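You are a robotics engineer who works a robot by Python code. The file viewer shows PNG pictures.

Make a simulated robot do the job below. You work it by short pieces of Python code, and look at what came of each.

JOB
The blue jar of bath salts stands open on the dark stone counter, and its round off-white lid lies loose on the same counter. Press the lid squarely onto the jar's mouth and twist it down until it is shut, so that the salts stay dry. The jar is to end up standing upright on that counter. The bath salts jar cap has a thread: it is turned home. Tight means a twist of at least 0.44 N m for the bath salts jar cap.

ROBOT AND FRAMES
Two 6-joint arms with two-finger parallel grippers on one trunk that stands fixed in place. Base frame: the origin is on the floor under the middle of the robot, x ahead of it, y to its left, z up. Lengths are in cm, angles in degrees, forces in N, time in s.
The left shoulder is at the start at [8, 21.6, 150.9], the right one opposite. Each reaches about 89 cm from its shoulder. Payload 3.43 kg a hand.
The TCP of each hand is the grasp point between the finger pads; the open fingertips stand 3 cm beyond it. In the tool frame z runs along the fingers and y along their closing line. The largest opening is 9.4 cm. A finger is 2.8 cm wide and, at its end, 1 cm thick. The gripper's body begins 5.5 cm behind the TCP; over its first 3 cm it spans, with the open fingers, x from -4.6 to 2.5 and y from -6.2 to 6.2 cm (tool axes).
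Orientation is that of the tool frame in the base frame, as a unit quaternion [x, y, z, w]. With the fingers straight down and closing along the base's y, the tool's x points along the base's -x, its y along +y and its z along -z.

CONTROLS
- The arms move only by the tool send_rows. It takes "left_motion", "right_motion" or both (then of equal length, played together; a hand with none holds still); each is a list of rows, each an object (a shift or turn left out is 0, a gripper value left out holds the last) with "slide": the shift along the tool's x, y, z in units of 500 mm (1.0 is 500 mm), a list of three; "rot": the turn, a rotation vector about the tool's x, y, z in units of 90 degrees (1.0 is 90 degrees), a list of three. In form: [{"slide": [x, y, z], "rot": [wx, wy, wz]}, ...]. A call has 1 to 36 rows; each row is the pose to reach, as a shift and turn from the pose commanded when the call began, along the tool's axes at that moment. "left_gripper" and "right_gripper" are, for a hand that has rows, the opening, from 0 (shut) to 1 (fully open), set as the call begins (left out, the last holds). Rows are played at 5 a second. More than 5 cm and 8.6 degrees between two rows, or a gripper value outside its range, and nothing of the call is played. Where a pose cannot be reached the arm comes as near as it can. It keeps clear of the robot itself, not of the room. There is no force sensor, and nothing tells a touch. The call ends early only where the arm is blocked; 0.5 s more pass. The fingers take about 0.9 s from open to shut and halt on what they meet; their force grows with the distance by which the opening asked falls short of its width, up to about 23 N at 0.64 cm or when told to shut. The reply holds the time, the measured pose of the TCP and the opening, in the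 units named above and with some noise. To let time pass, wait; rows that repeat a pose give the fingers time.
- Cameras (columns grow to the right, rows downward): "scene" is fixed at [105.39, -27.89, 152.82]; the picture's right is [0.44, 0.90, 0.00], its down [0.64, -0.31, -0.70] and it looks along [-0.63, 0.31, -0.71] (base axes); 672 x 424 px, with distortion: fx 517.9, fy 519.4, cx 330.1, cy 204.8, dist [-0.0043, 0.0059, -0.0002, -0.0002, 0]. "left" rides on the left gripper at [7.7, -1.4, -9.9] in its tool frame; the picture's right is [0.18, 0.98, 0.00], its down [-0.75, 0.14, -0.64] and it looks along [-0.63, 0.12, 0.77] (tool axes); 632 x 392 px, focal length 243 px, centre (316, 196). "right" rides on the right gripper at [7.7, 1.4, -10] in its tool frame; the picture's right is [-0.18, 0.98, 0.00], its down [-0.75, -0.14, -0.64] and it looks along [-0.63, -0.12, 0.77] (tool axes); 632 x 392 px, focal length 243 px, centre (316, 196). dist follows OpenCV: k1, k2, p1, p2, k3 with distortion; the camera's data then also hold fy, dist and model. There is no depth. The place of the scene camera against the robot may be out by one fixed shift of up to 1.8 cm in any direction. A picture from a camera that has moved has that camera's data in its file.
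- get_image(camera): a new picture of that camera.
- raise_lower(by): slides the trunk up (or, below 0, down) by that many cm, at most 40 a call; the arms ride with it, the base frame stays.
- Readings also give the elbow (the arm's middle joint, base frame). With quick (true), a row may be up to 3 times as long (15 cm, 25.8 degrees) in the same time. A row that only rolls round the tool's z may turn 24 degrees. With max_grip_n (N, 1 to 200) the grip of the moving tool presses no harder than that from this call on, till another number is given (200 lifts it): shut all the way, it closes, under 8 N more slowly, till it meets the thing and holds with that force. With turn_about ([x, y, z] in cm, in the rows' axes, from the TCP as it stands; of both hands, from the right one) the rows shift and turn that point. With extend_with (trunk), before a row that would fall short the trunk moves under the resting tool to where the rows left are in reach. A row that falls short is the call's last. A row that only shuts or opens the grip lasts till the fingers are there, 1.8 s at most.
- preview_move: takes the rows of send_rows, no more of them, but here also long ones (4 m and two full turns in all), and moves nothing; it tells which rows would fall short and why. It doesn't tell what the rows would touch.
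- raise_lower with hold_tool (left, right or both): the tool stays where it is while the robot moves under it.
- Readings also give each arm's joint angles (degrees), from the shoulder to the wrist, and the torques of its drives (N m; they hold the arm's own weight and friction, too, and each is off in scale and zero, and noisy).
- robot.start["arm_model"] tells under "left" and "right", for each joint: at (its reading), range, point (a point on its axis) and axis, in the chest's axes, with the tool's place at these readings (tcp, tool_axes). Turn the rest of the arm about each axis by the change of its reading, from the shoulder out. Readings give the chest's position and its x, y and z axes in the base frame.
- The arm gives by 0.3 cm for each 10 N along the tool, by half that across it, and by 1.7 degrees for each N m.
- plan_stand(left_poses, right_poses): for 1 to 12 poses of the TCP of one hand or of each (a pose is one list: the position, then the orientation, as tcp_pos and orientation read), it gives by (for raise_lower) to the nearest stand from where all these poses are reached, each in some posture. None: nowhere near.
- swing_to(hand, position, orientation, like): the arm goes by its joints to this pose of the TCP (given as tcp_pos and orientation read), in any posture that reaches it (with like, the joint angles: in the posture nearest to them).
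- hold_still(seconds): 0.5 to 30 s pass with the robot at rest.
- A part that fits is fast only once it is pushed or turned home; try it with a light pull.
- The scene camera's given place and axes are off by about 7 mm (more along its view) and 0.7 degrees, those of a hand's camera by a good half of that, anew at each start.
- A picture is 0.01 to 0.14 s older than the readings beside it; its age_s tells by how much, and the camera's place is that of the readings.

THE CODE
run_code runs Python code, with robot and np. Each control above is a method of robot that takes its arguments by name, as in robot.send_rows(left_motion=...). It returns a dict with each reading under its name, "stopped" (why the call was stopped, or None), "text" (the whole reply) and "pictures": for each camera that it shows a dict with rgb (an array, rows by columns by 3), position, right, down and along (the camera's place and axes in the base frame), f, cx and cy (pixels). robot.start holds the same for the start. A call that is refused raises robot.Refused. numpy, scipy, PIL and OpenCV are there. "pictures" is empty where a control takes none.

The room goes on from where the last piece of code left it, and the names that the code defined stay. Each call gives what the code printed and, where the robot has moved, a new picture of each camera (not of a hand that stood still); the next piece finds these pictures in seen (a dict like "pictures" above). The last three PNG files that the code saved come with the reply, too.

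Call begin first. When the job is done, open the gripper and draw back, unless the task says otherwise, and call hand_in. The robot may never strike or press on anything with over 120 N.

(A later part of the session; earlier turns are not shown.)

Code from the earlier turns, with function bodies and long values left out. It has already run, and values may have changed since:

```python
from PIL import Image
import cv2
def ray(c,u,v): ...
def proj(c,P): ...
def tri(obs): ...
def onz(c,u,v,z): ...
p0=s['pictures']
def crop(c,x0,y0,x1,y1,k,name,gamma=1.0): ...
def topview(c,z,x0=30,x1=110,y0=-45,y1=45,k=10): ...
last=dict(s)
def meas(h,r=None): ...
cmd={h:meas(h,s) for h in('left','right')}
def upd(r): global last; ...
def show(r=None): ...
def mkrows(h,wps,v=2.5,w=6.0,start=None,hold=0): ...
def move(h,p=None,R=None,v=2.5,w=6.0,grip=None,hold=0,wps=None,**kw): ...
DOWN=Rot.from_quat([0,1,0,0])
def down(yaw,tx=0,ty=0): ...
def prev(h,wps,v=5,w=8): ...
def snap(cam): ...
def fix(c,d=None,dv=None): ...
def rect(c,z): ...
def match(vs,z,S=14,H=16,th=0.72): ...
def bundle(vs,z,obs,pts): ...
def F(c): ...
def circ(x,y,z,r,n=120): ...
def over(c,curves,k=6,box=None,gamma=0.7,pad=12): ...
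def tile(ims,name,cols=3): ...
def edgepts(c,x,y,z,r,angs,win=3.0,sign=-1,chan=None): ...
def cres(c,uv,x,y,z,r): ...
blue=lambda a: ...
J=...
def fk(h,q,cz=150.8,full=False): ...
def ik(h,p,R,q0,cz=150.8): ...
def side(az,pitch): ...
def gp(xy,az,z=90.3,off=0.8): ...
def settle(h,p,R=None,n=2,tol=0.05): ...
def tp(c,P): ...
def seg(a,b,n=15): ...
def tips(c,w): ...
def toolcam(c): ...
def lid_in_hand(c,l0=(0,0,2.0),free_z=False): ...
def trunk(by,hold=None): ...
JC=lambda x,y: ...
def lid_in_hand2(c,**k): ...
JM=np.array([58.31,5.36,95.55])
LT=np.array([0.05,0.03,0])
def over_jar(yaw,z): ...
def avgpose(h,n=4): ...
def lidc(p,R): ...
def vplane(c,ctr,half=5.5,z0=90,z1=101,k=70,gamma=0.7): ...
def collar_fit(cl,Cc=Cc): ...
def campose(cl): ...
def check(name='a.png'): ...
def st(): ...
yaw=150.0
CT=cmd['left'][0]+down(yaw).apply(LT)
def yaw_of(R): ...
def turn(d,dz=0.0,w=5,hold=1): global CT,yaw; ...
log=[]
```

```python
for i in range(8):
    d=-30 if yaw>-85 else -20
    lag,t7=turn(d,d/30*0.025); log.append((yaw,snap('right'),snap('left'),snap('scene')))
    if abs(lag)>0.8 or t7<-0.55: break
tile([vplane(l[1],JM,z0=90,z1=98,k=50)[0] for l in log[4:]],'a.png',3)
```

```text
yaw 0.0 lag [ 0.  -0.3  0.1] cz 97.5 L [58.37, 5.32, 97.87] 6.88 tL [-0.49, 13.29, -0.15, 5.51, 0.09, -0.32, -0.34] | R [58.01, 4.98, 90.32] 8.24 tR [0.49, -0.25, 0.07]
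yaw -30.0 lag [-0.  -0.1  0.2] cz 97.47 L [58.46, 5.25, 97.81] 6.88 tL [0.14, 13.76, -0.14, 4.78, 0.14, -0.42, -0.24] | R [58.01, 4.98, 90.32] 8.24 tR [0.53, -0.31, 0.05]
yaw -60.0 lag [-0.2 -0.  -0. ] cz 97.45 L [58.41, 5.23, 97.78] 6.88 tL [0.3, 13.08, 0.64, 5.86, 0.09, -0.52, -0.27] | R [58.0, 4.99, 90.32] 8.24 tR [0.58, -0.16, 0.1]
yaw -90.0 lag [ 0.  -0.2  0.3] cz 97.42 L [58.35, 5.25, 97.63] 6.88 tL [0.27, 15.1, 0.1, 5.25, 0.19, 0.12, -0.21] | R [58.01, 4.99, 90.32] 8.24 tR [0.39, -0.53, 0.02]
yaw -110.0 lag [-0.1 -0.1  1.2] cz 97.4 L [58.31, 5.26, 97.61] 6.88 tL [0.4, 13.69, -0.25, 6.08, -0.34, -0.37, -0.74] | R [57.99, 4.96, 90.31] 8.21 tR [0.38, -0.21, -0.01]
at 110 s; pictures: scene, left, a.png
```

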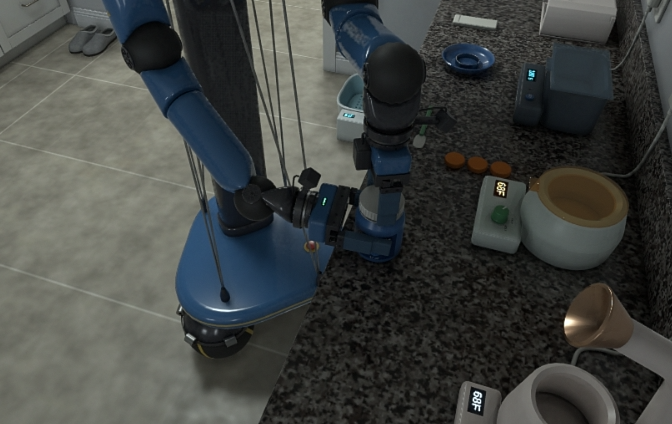

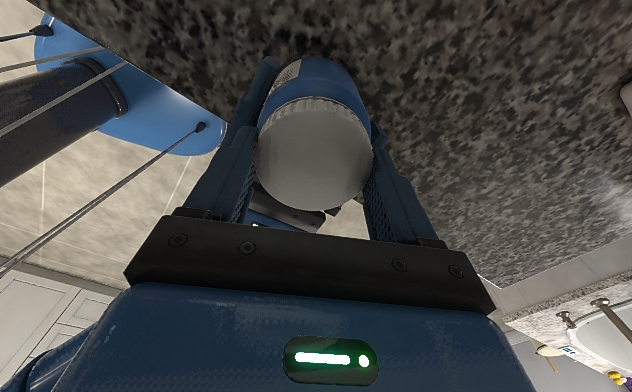

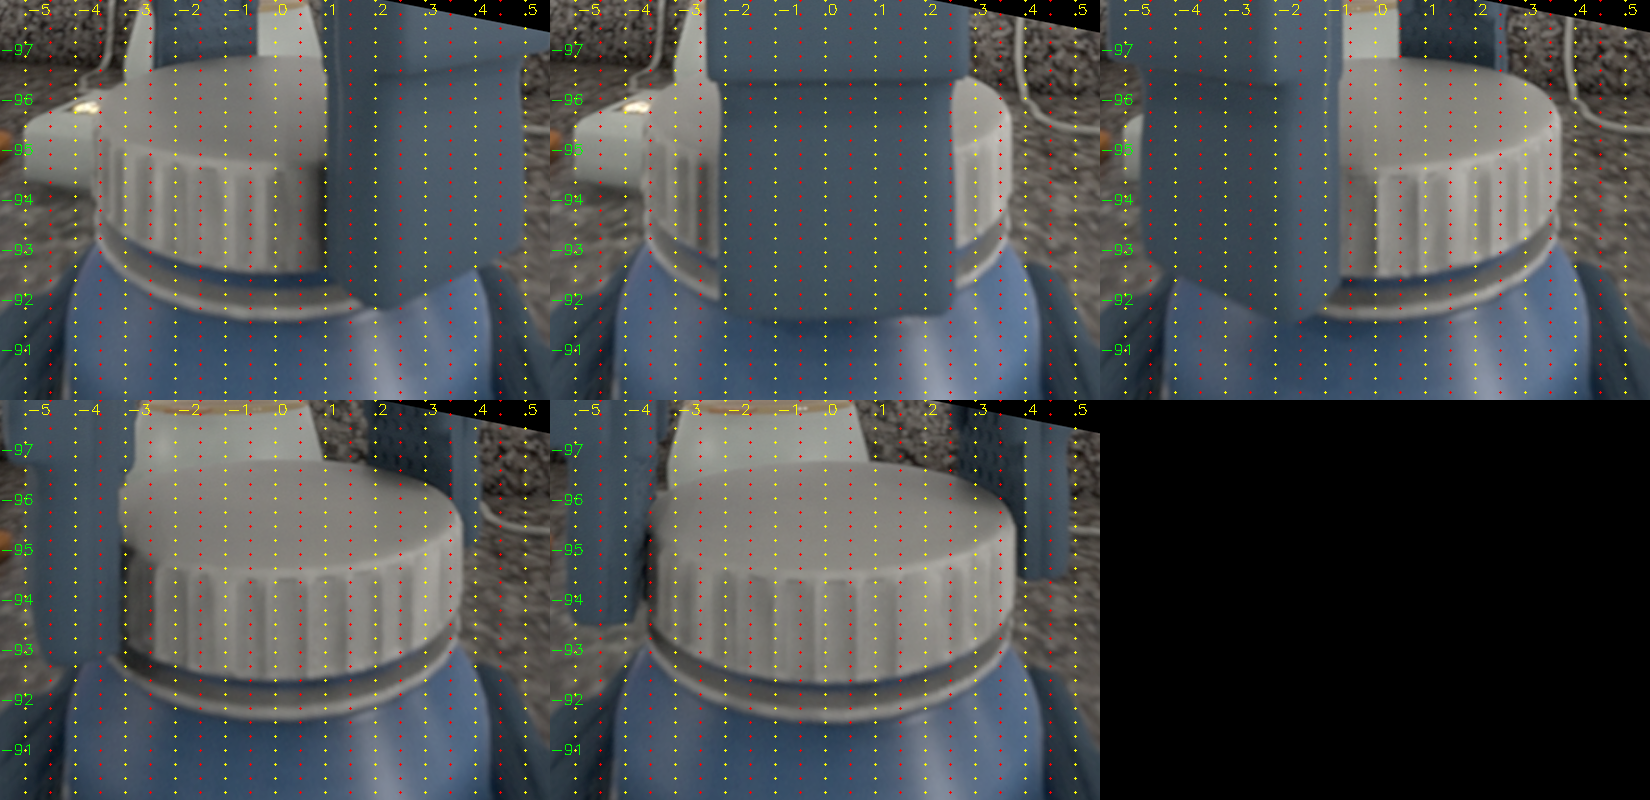

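```python
def tavg(n=6):
    T=[];G=[]
    for i in range(n):
        upd(robot.hold_still(seconds=0.5)); T.append(last['left_joint torques'][6]); G.append(np.degrees((meas('left')[1]*cmd['left'][1].inv()).as_rotvec())[2])
    print('tau7',np.mean(T).round(2),np.std(T).round(2),'lag',np.mean(G).round(2),'q7',last['left_joint angles'][6],'right z-axis',meas('right')[1].as_matrix()[:,2].round(3)); return np.mean(T)
t=tavg()
imgs=[snap('right')]
for i in range(3):
    if t<-0.9: break
    turn(-3,0,w=1.5); t=tavg(4); imgs.append(snap('right'))
tile([cv2.resize((255*(k['rgb'][40:250,190:440]/255.)**0.7).astype(np.uint8),None,fx=3,fy=3,interpolation=cv2.INTER_CUBIC) for k in imgs],'a.png',2)
```

```text
tau7 -0.64 0.05 lag 1.2 q7 -90.9 right z-axis [ 0.629  0.775 -0.067]
yaw -113.0 lag [0.  0.  1.1] cz 97.4 L [58.32, 5.26, 97.6] 6.88 tL [-0.41, 13.8, 0.14, 5.54, 0.19, -0.03, -0.75] | R [57.99, 4.97, 90.31] 8.21 tR [0.0, -0.36, 0.19]
tau7 -0.71 0.04 lag 1.06 q7 -94.0 right z-axis [ 0.631  0.773 -0.066]
yaw -116.0 lag [-0.1  0.1  1.3] cz 97.4 L [58.33, 5.24, 97.6] 6.88 tL [-1.17, 14.38, 0.32, 6.01, 0.32, 0.1, -0.77] | R [57.95, 4.84, 90.37] 8.16 tR [0.08, -0.61, 0.07]
tau7 -0.69 0.04 lag 1.25 q7 -96.9 right z-axis [ 0.631  0.773 -0.066]
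!! left None [0.09 0.08 0.2 ] [0.1 0.1 1.5]
time: 118.7
left_tcp_pos: [58.31, 5.26, 97.6]
left_orientation: [0.855, 0.519, 0.0, -0.001]
left_gripper_width: 6.88
left_joint angles: [-17.9, 30.0, 0.0, 75.8, 0.0, -105.7, -99.4]
left_joint torques: [-0.51, 13.69, 0.18, 5.47, 0.28, -0.51, -0.88]
left_elbow: [28.18, 15.05, 113.01]
right_tcp_pos: [57.94, 4.82, 90.37]
right_orientation: [0.659, 0.313, 0.618, -0.291]
right_gripper_width: 8.17
right_joint angles: [-16.1, 11.7, 0.0, 54.4, 115.7, -38.8, 55.5]
right_joint torques: [-0.83, 11.69, 0.62, 5.46, 0.31, -0.39, 0.1]
right_elbow: [18.52, -18.61, 107.78]
left joints allow a turn about the tool's z of: [70.0, -270.0]
trunk travel left (down, up): [-76.0, 8.0]
chest position: [-0.1, -0.06, 142.63]
chest axes: [[1.0, -0.0001, 0.0006], [0.0001, 1.0, 0.0003], [-0.0006, -0.0003, 1.0]]
yaw -119.0 lag [0.1 0.1 1.5] cz 97.4 L [58.31, 5.26, 97.6] 6.88 tL [-0.51, 13.69, 0.18, 5.47, 0.28, -0.51, -0.88] | R [57.94, 4.82, 90.37] 8.17 tR [0.31, -0.39, 0.1]
tau7 -0.83 0.11 lag 1.52 q7 -99.5 right z-axis [ 0.634  0.77  -0.068]
at 121 s; pictures: scene, left, a.png
```

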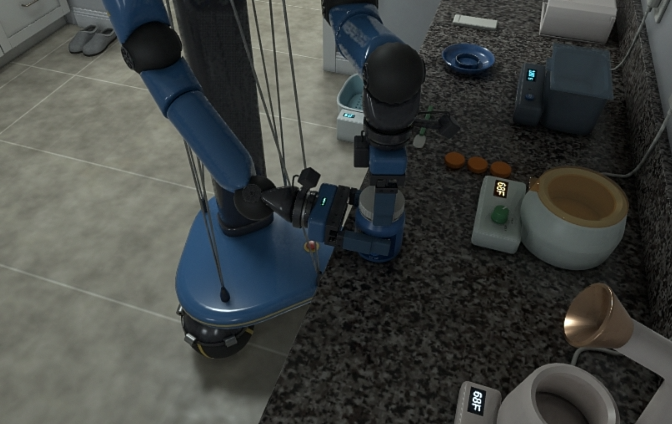

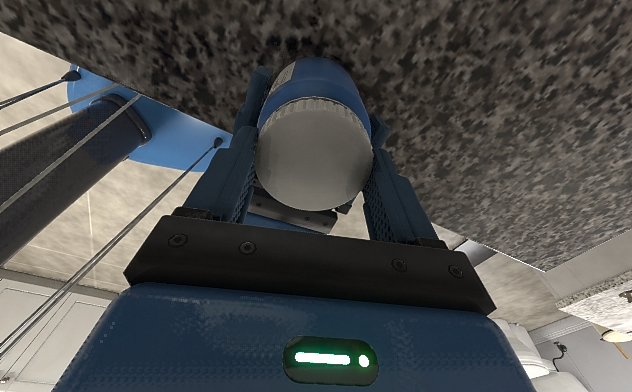

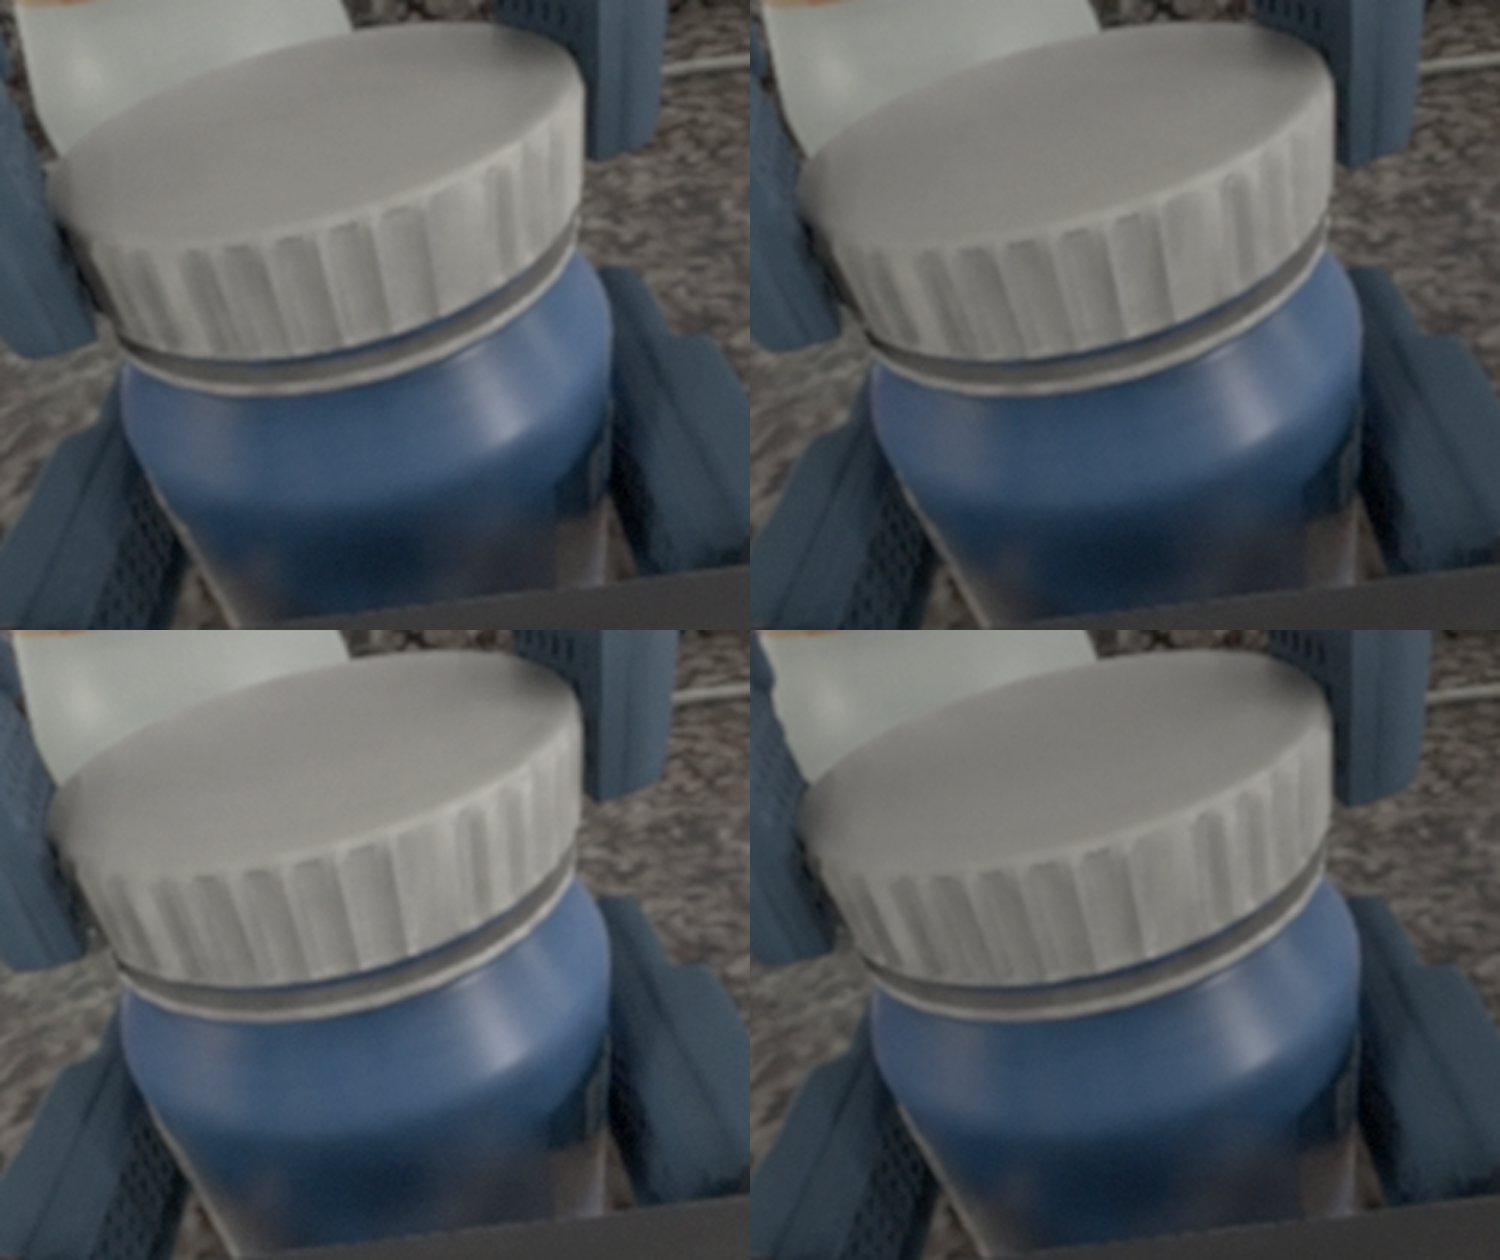

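```python
imgs=[imgs[-1]]; sc=[snap('scene')]
for i in range(2):
    turn(-3,0,w=1.5); t=tavg(5); imgs.append(snap('right')); sc.append(snap('scene'))
    if t<-1.0: break
tile([cv2.resize((255*(k['rgb'][40:250,190:440]/255.)**0.7).astype(np.uint8),None,fx=2,fy=2,interpolation=cv2.INTER_CUBIC) for k in imgs]+[cv2.resize((255*(k['rgb'][185:269,330:430]/255.)**0.6).astype(np.uint8),None,fx=5,fy=5,interpolation=cv2.INTER_CUBIC) for k in sc],'a.png',len(imgs))
```

```text
!! left None [0.08 0.08 0.2 ] [ 0.  -0.3  1.7]
time: 121.4
left_tcp_pos: [58.3, 5.26, 97.6]
left_orientation: [0.867, 0.498, 0.002, 0.001]
left_gripper_width: 6.88
left_joint angles: [-17.9, 29.9, 0.0, 75.9, 0.0, -105.7, -102.3]
left_joint torques: [-0.33, 13.39, -0.26, 5.79, 0.24, -0.64, -1.0]
left_elbow: [28.18, 15.05, 113.01]
right_tcp_pos: [57.92, 4.81, 90.37]
right_orientation: [0.659, 0.314, 0.618, -0.291]
right_gripper_width: 8.16
right_joint angles: [-16.1, 11.6, 0.0, 54.5, 115.8, -38.8, 55.4]
right_joint torques: [-1.19, 11.42, 0.36, 5.46, 0.29, -0.42, 0.18]
right_elbow: [18.52, -18.61, 107.78]
left joints allow a turn about the tool's z of: [60.0, -270.0]
trunk travel left (down, up): [-76.0, 8.0]
chest position: [-0.1, -0.07, 142.63]
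chest axes: [[1.0, 0.0, 0.0006], [0.0, 1.0, 0.0003], [-0.0006, -0.0003, 1.0]]
yaw -122.0 lag [ 0.  -0.3  1.7] cz 97.4 L [58.3, 5.26, 97.6] 6.88 tL [-0.33, 13.39, -0.26, 5.79, 0.24, -0.64, -1.0] | R [57.92, 4.81, 90.37] 8.16 tR [0.29, -0.42, 0.18]
tau7 -0.86 0.05 lag 1.54 q7 -102.4 right z-axis [ 0.634  0.771 -0.064]
!! left None [0.13 0.01 0.28] [ 0.2 -0.   1.7]
time: 124.6
left_tcp_pos: [58.35, 5.2, 97.68]
left_orientation: [0.88, 0.475, 0.001, -0.001]
left_gripper_width: 6.88
left_joint angles: [-17.9, 29.9, 0.0, 75.8, 0.0, -105.7, -105.3]
left_joint torques: [-0.54, 13.23, 0.39, 6.4, 0.34, -0.46, -1.02]
left_elbow: [28.41, 14.83, 113.12]
right_tcp_pos: [57.92, 4.81, 90.37]
right_orientation: [0.66, 0.312, 0.619, -0.29]
right_gripper_width: 8.14
right_joint angles: [-16.1, 11.6, 0.0, 54.5, 115.8, -38.8, 55.4]
right_joint torques: [-0.76, 11.79, 0.48, 5.06, 0.26, -0.33, 0.13]
right_elbow: [18.52, -18.61, 107.78]
left joints allow a turn about the tool's z of: [60.0, -280.0]
trunk travel left (down, up): [-76.0, 8.0]
chest position: [-0.1, -0.06, 142.63]
chest axes: [[1.0, 0.0, 0.0006], [0.0, 1.0, 0.0003], [-0.0006, -0.0003, 1.0]]
yaw -125.0 lag [ 0.2 -0.   1.7] cz 97.4 L [58.35, 5.2, 97.68] 6.88 tL [-0.54, 13.23, 0.39, 6.4, 0.34, -0.46, -1.02] | R [57.92, 4.81, 90.37] 8.14 tR [0.26, -0.33, 0.13]
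tau7 -0.85 0.02 lag 1.72 q7 -105.5 right z-axis [ 0.632  0.772 -0.066]
at 127 s; pictures: scene, left, a.png
```

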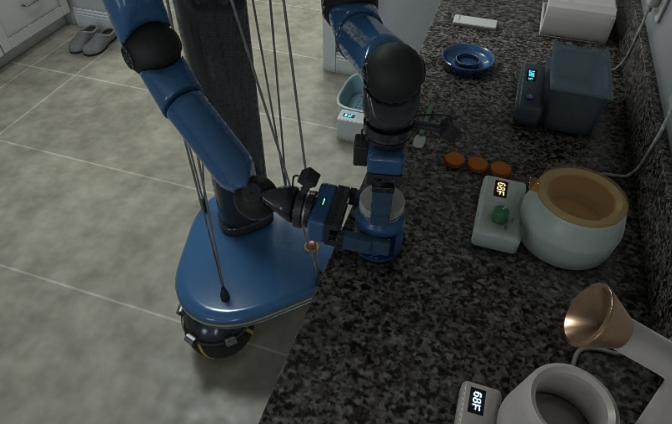

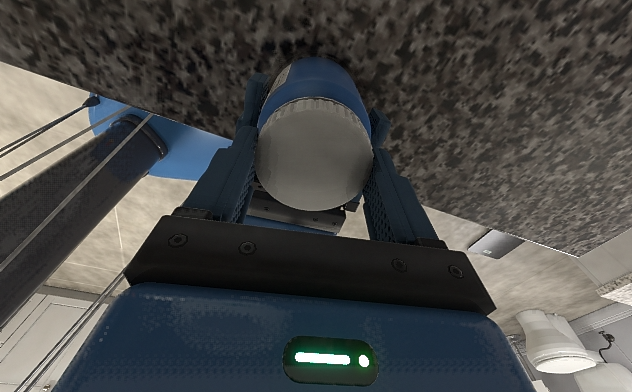

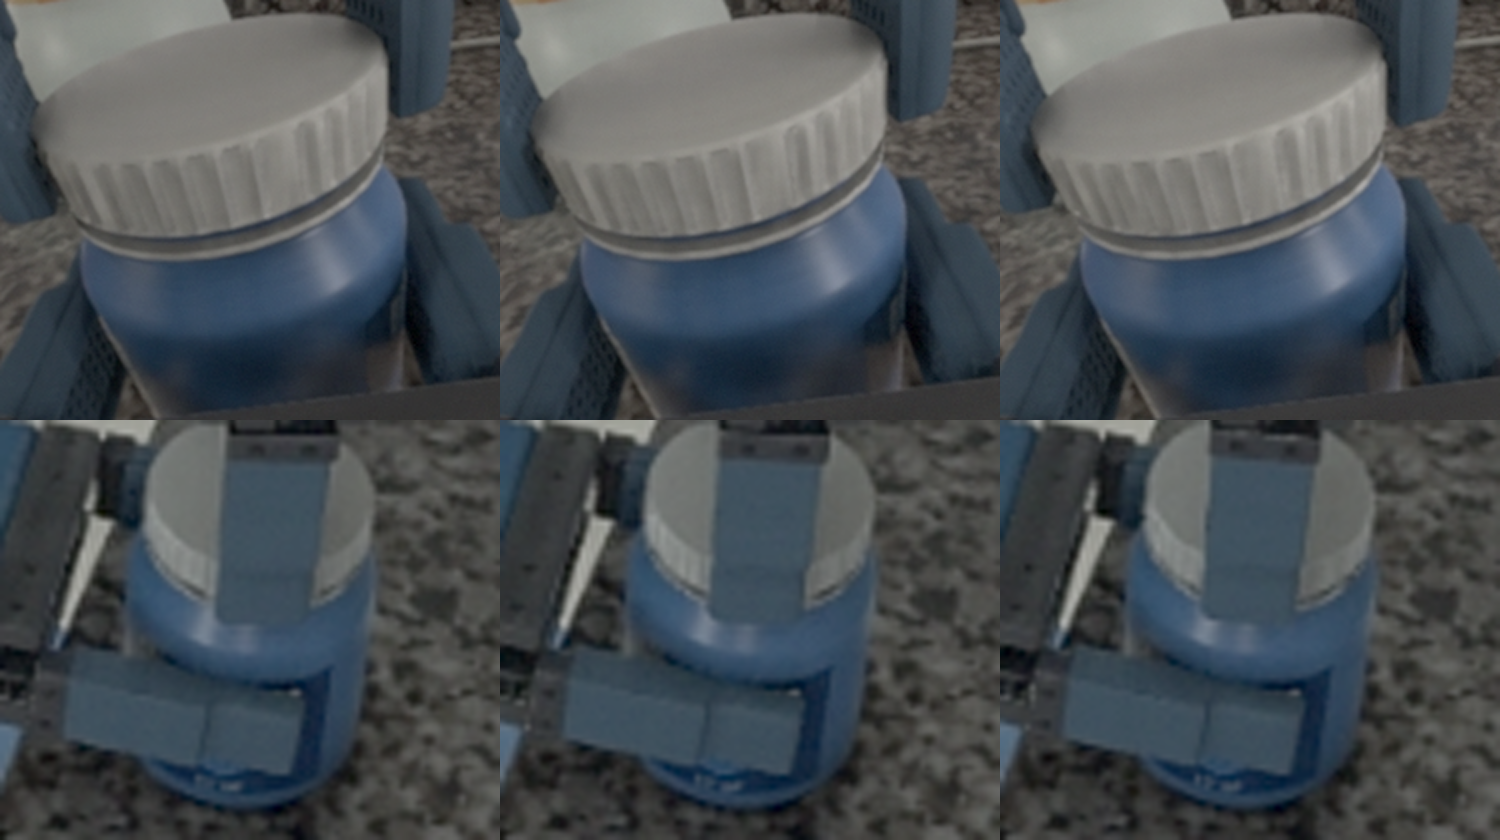

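```python
turn(1.3,0.1,w=1.5)
a=snap('right')
move('left',cmd['left'][0]+[0,0,0.35],hold=3); st(); b=snap('right')
move('left',cmd['left'][0]-[0,0,0.35],hold=2); st()
move('left',grip=0.9,hold=4); st()
move('left',cmd['left'][0]+[0,0,4.0],v=1.0,hold=1); st(); c=snap('right')
tile([cv2.resize((255*(k['rgb'][20:230,190:440]/255.)**0.7).astype(np.uint8),None,fx=2,fy=2,interpolation=cv2.INTER_CUBIC) for k in (a,b,c)],'a.png',3)
```

```text
yaw -123.7 lag [ 0.2 -0.   0.7] cz 97.5 L [58.36, 5.22, 97.68] 6.88 tL [-1.0, 14.15, 0.28, 6.49, 0.33, -0.14, -0.6] | R [57.92, 4.83, 90.37] 8.14 tR [0.11, -0.46, 0.14]
cmd [58.22  5.19 97.85] L [58.3, 5.22, 97.71] 6.88 q7 -104.9 tauL [-1.43, 17.89, 0.2, 7.12, 0.79, -1.2, -0.64] R [57.9, 4.85, 90.39] 8.14 tauR [-0.41, 11.97, 0.83, 4.88, 0.18, 0.32, 0.21] None
cmd [58.22  5.19 97.5 ] L [58.3, 5.22, 97.7] 6.88 q7 -105.0 tauL [-1.36, 14.3, 0.55, 5.31, 0.8, -0.96, -0.58] R [57.9, 4.85, 90.38] 8.14 tauR [-0.3, 11.34, 0.61, 4.43, 0.21, 0.06, 0.27] None
cmd [58.22  5.19 97.5 ] L [58.01, 5.25, 97.67] 8.46 q7 -105.5 tauL [0.58, 16.78, -0.07, 6.65, 0.04, 0.16, -0.13] R [57.94, 4.87, 90.24] 8.14 tauR [-0.99, 11.96, 0.47, 5.61, 0.52, -0.29, 0.12] None
cmd [ 58.22   5.19 101.5 ] L [58.17, 5.2, 101.7] 8.46 q7 -105.6 tauL [0.59, 17.19, -0.11, 6.78, -0.06, 0.11, -0.16] R [57.95, 4.87, 90.24] 8.14 tauR [-1.37, 11.43, -0.04, 5.89, 0.42, -0.26, 0.14] None
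at 132 s; pictures: scene, left, a.png
```

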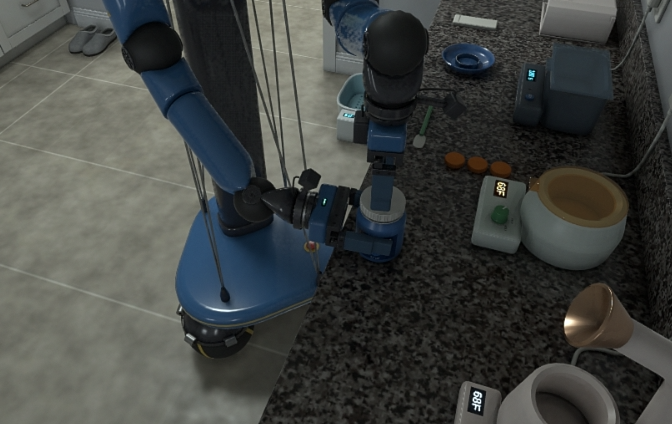

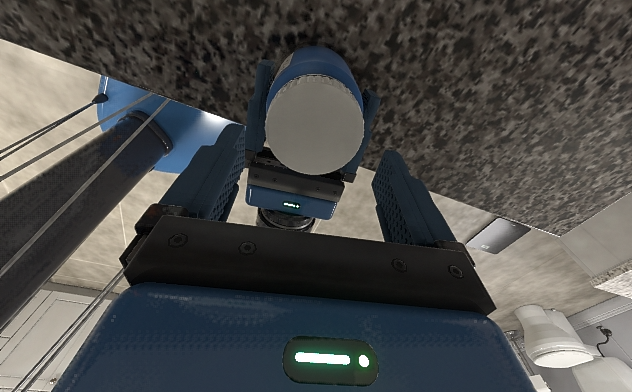

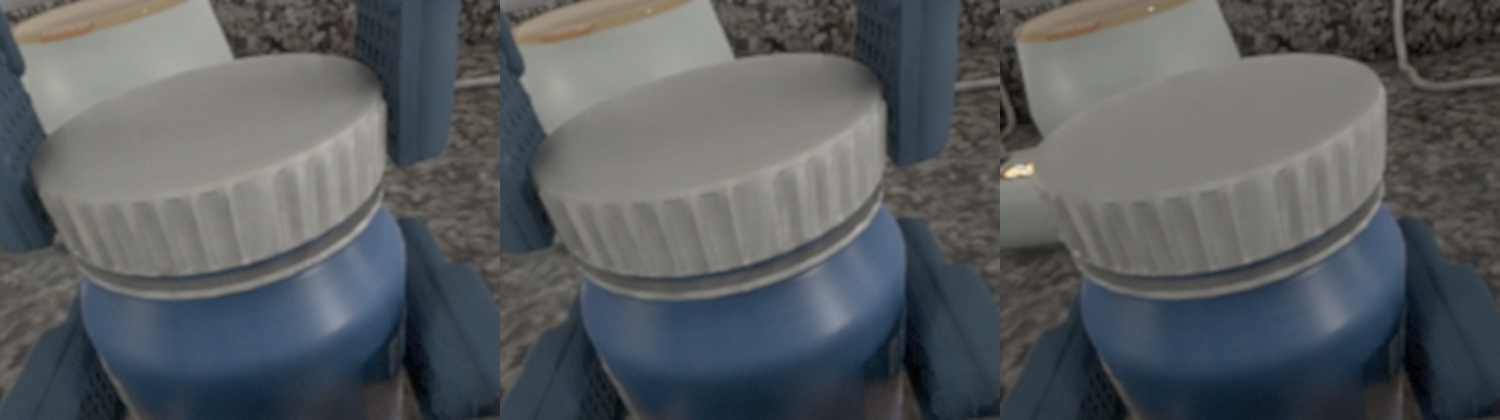

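```python
for wps in ([((63,13,101.5),cmd['left'][1]),((63,13,101.5),down(-60)),((63,13,101.5),down(0))],[((60,16,110),down(0,0,-25)),((60,14,126),down(0,0,-45))]):
    t=prev('left',wps); print(t); assert 'every row' in t
    move('left',wps=wps,w=7,grip=1.0)
offz=meas('right')[0][2]-cmd['right'][0][2]
move('right',cmd['right'][0]+[0,0,2.7],v=0.8,hold=1); show()
trunk(-8,'right')
move('right',gp((66,-3),48,z=92.75,off=.6),side(48,4),v=1.5,hold=1)
trunk(-8,'right')
t=prev('right',[(gp(J,43,z=92.75,off=.6),side(43,4)),(gp(J,43,z=90.1,off=.6),side(43,4))]); print(t); assert 'every row' in t
move('right',gp(J,43,z=92.75,off=.6),side(43,4),v=1.5,hold=2); show()
```

```text
every row is in reach
every row is in reach
t 140.6 stopped None chest [0.1, -0.06, 142.54]
left [ 60.11  14.04 126.01] z-axis [ 0.707 -0.004 -0.707] x-axis [-0.707 -0.002 -0.707] w 9.37 q [-11.3, 30.4, 0.0, 124.7, -8.5, -110.5, 5.1] tau [0.71, 13.46, 0.22, 4.34, -0.18, 1.1, -0.14]
right [58.07  4.98 92.79] z-axis [ 0.616  0.785 -0.07 ] x-axis [0.045 0.053 0.998] w 8.14 q [-15.6, 9.7, 0.0, 62.4, 107.0, -38.1, 65.9] tau [-0.4, 13.78, 0.32, 8.27, 0.97, -0.56, 0.1]
t 142.4 stopped None chest [-0.05, 0.04, 135.0]
left [ 59.99  14.1  118.11] z-axis [ 0.707 -0.004 -0.707] x-axis [-0.707 -0.002 -0.707] w 9.37 q [-11.2, 29.8, 0.0, 124.8, -8.4, -109.9, 5.2] tau [0.71, 13.79, 0.15, 5.34, -0.12, 1.14, -0.12]
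right [58.1   4.99 92.84] z-axis [ 0.616  0.785 -0.067] x-axis [0.042 0.052 0.998] w 8.14 q [-15.5, 5.8, 0.0, 81.8, 86.6, -36.2, 91.4] tau [-1.16, 13.37, 0.4, 8.0, 1.21, -0.07, -0.04]
{'left': array([-0.01,  0.1 ,  0.11]), 'right': array([-0.03, -0.04,  0.09])}
t 146.4 stopped None chest [0.1, 0.1, 126.86]
left [ 60.03  14.14 110.04] z-axis [ 0.707 -0.004 -0.707] x-axis [-0.707 -0.002 -0.707] w 9.37 q [-11.2, 30.3, 0.0, 124.8, -8.4, -110.4, 5.1] tau [0.6, 13.6, 0.64, 5.19, -0.16, 1.14, -0.22]
right [65.63 -3.48 92.91] z-axis [ 0.668  0.741 -0.07 ] x-axis [0.048 0.051 0.998] w 8.14 q [-3.6, 13.6, 0.0, 86.6, 74.3, -46.5, 108.3] tau [-0.84, 15.82, 0.24, 8.42, 1.34, 0.41, -0.04]
{'left': array([0.03, 0.14, 0.04]), 'right': array([ 0.03, -0.03,  0.16])}
every row is in reach
t 149.5 stopped None chest [0.08, 0.1, 126.86]
left [ 60.08  14.01 109.97] z-axis [ 0.707 -0.004 -0.707] x-axis [-0.707 -0.002 -0.707] w 9.37 q [-11.2, 30.2, 0.0, 124.8, -8.4, -110.3, 5.1] tau [0.59, 14.95, 0.53, 4.62, -0.13, 1.06, -0.16]
right [ 77.16 -15.84  92.87] z-axis [ 0.733  0.677 -0.07 ] x-axis [0.051 0.049 0.998] w 8.14 q [8.7, 33.6, 0.0, 55.3, 85.7, -51.5, 91.8] tau [-0.71, 22.03, 0.29, 8.67, 1.29, -0.11, 0.04]
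at 150 s; pictures: scene, right, left
```

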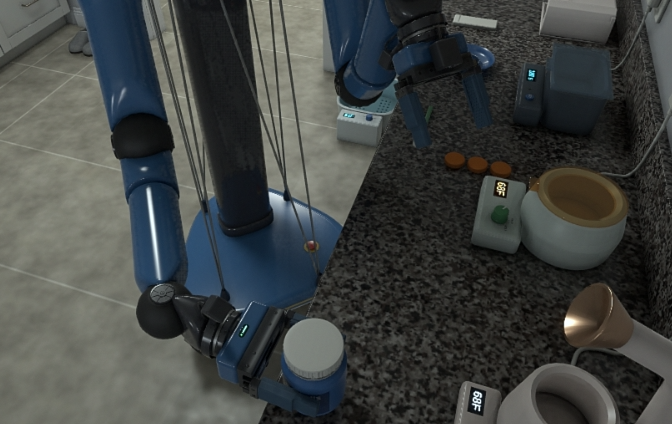

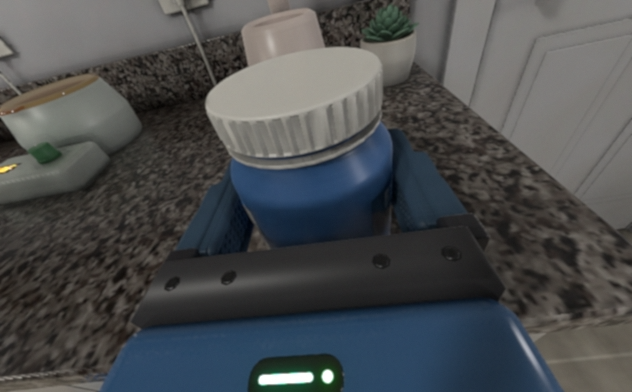

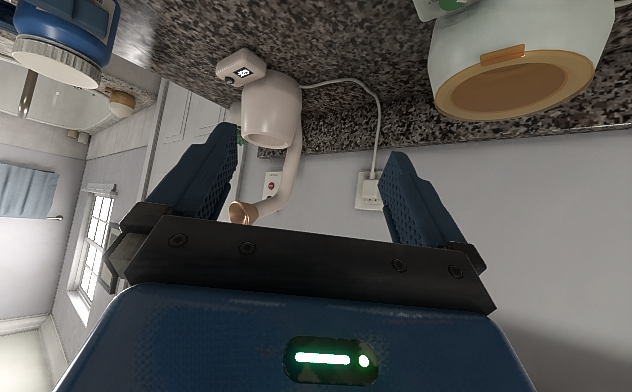

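```python
move('right',cmd['right'][0]+[0.5,0.5,-2.1],v=0.6,hold=2); print(last['right_tcp_pos'],last['right_joint torques'])
b0=[last['right_joint torques'][1]]
for i in range(6):
    move('right',cmd['right'][0]-[0,0,0.13],hold=2); print(cmd['right'][0].round(2),last['right_tcp_pos'],last['right_joint torques'],last['right_gripper_width'])
    if last['right_joint torques'][1]<np.mean(b0)-1.8: break
    b0.append(last['right_joint torques'][1])
```

```text
[77.73, -15.38, 90.71] [-0.11, 22.27, 0.54, 7.68, 1.38, -0.26, 0.05]
[ 77.72 -15.25  90.52] [77.67, -15.47, 90.67] [-0.65, 22.05, 0.71, 8.18, 1.28, -0.21, 0.06] 8.14
[ 77.72 -15.25  90.39] [77.76, -15.4, 90.48] [-0.28, 22.06, 0.57, 8.16, 1.3, -0.17, 0.03] 8.14
[ 77.72 -15.25  90.26] [77.72, -15.34, 90.46] [-0.85, 22.85, 0.35, 8.17, 1.17, -0.28, 0.06] 8.14
[ 77.72 -15.25  90.13] [77.65, -15.31, 90.38] [-0.72, 21.8, 0.15, 7.54, 1.13, -0.28, 0.17] 8.14
[ 77.72 -15.25  90.  ] [77.65, -15.32, 90.37] [-0.82, 19.93, 0.18, 6.97, 0.58, -0.12, 0.06] 8.14
at 154 s; pictures: scene, right
```

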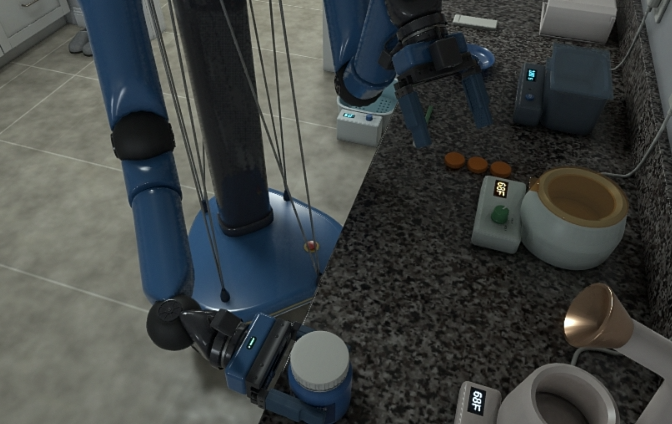

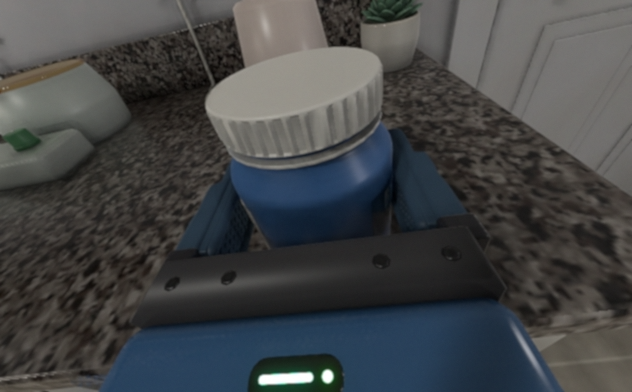

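```python
move('right',grip=1.0,hold=5); print(last['right_tcp_pos'],last['right_gripper_width'])
d=np.array([np.cos(np.radians(43)),np.sin(np.radians(43)),0])
move('right',cmd['right'][0]-6*d+[0,0,0.4],v=0.8)
move('right',cmd['right'][0]-10*d,v=2,hold=1); a=snap('right'); b=snap('left')
trunk(12); upd(robot.hold_still(seconds=2)); cs=snap('scene')
Image.fromarray(np.vstack([(255*(k/255.)**0.7).astype(np.uint8) for k in(p0['scene']['rgb'],cs['rgb'])])).save('a.png')
tile([cv2.resize(a['rgb'][0:170,230:400],None,fx=4,fy=4,interpolation=cv2.INTER_CUBIC),cv2.resize(b['rgb'][0:113,0:150],None,fx=6,fy=6,interpolation=cv2.INTER_CUBIC)],'b.png',2)
```

```text
[77.8, -15.3, 90.21] 9.37
t 162.0 stopped None chest [0.0, -0.13, 138.69]
left [ 60.14  13.97 121.88] z-axis [ 0.707 -0.004 -0.707] x-axis [-0.707 -0.002 -0.707] w 9.37 q [-11.3, 30.3, 0.0, 124.7, -8.5, -110.4, 5.2] tau [1.52, 14.18, 0.08, 5.06, -0.11, 0.97, -0.26]
right [ 65.88 -26.44 102.6 ] z-axis [ 0.732  0.678 -0.067] x-axis [0.049 0.046 0.998] w 9.37 q [23.5, 18.3, 0.0, 75.5, 84.1, -66.7, 95.8] tau [-0.94, 16.18, 0.21, 7.61, 1.33, -0.01, 0.1]
{'left': array([ 0.14, -0.03, -0.12]), 'right': array([-0.14, -0.27,  0.2 ])}
at 164 s; pictures: scene, right, left, a.png, b.png
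```

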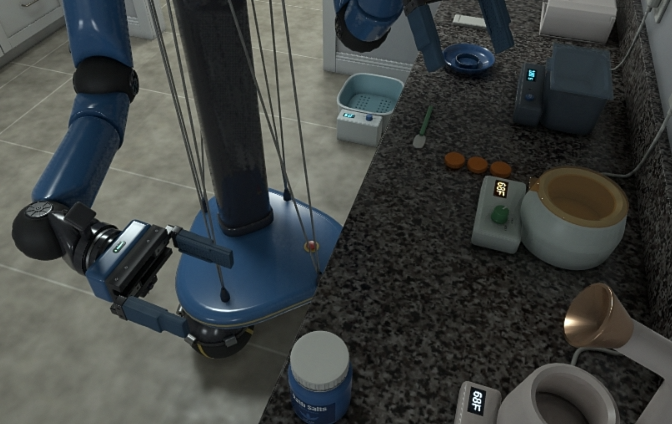

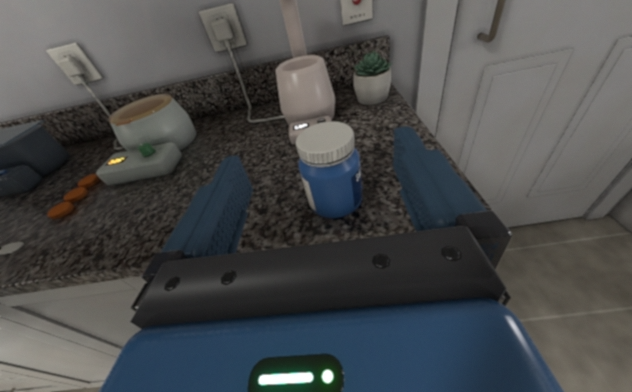

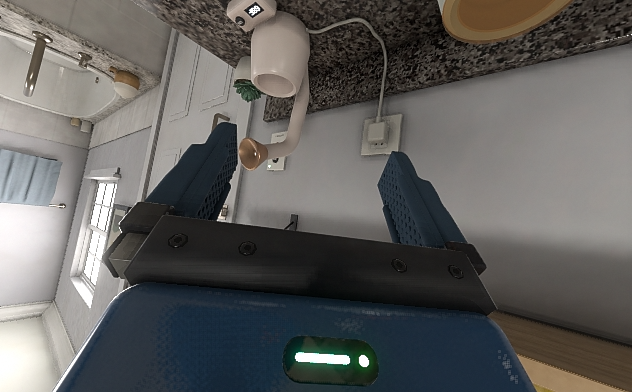

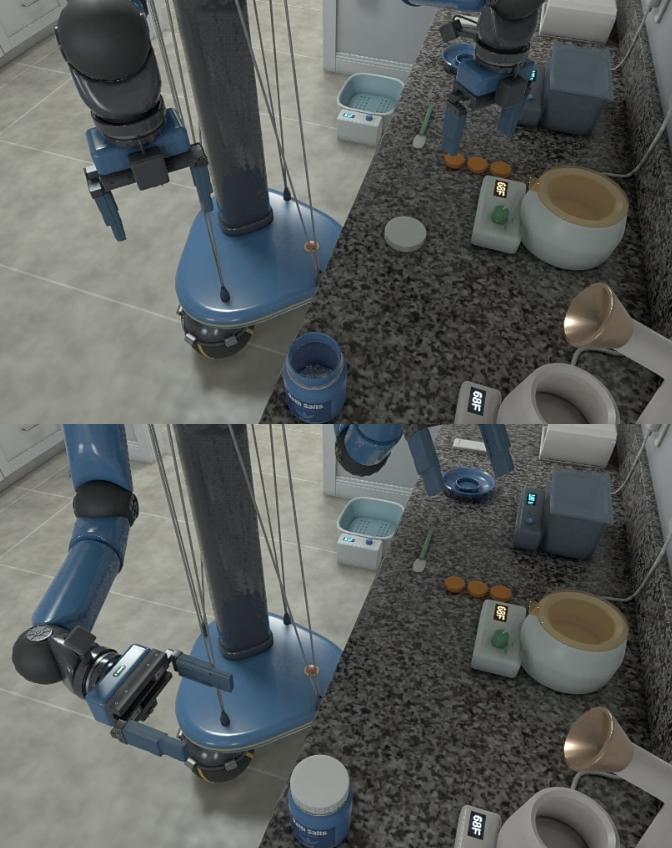

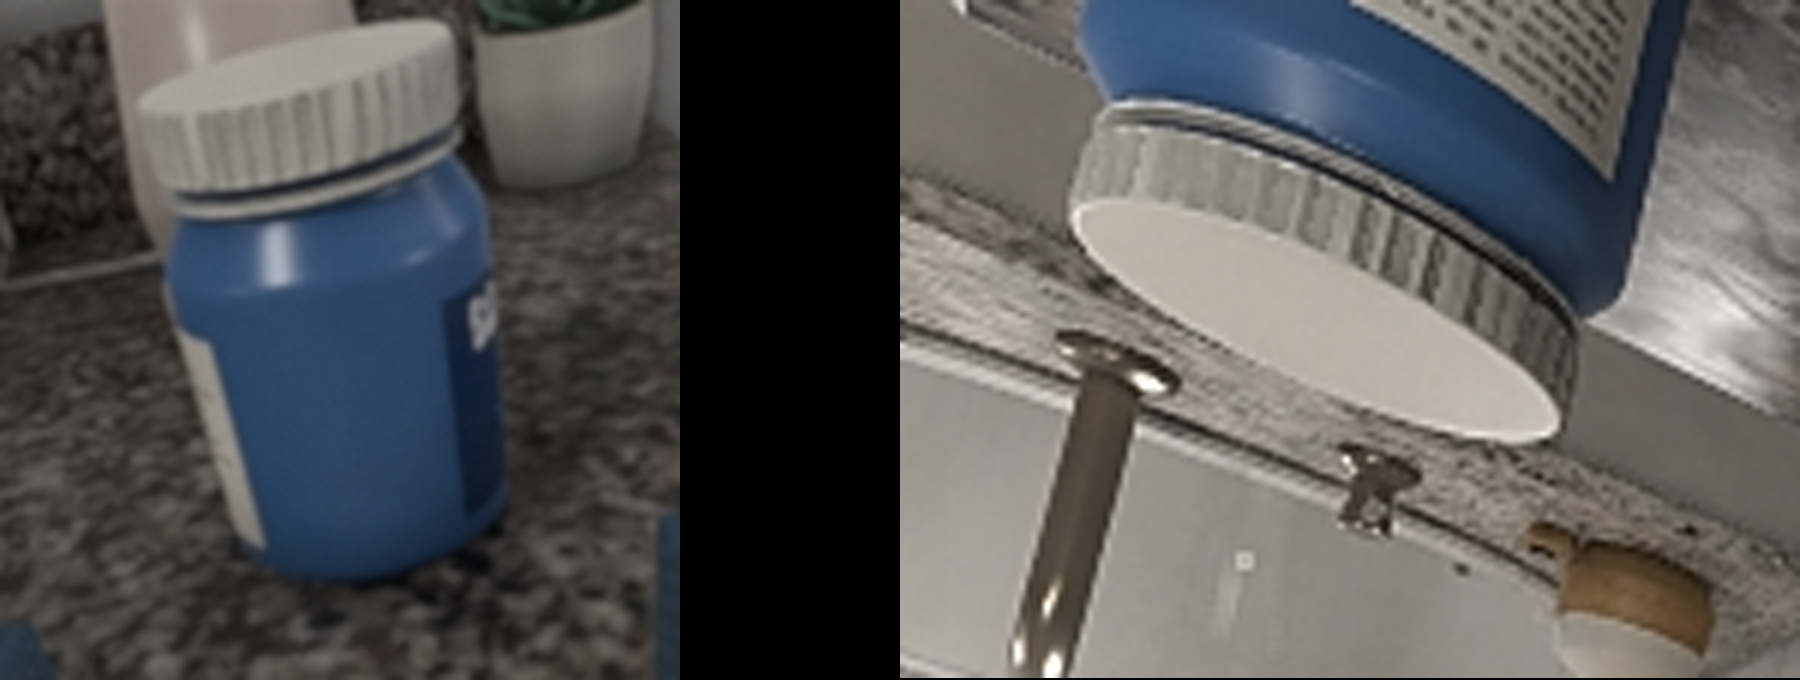

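Request:
hand_in()

```text
Handed in.
```

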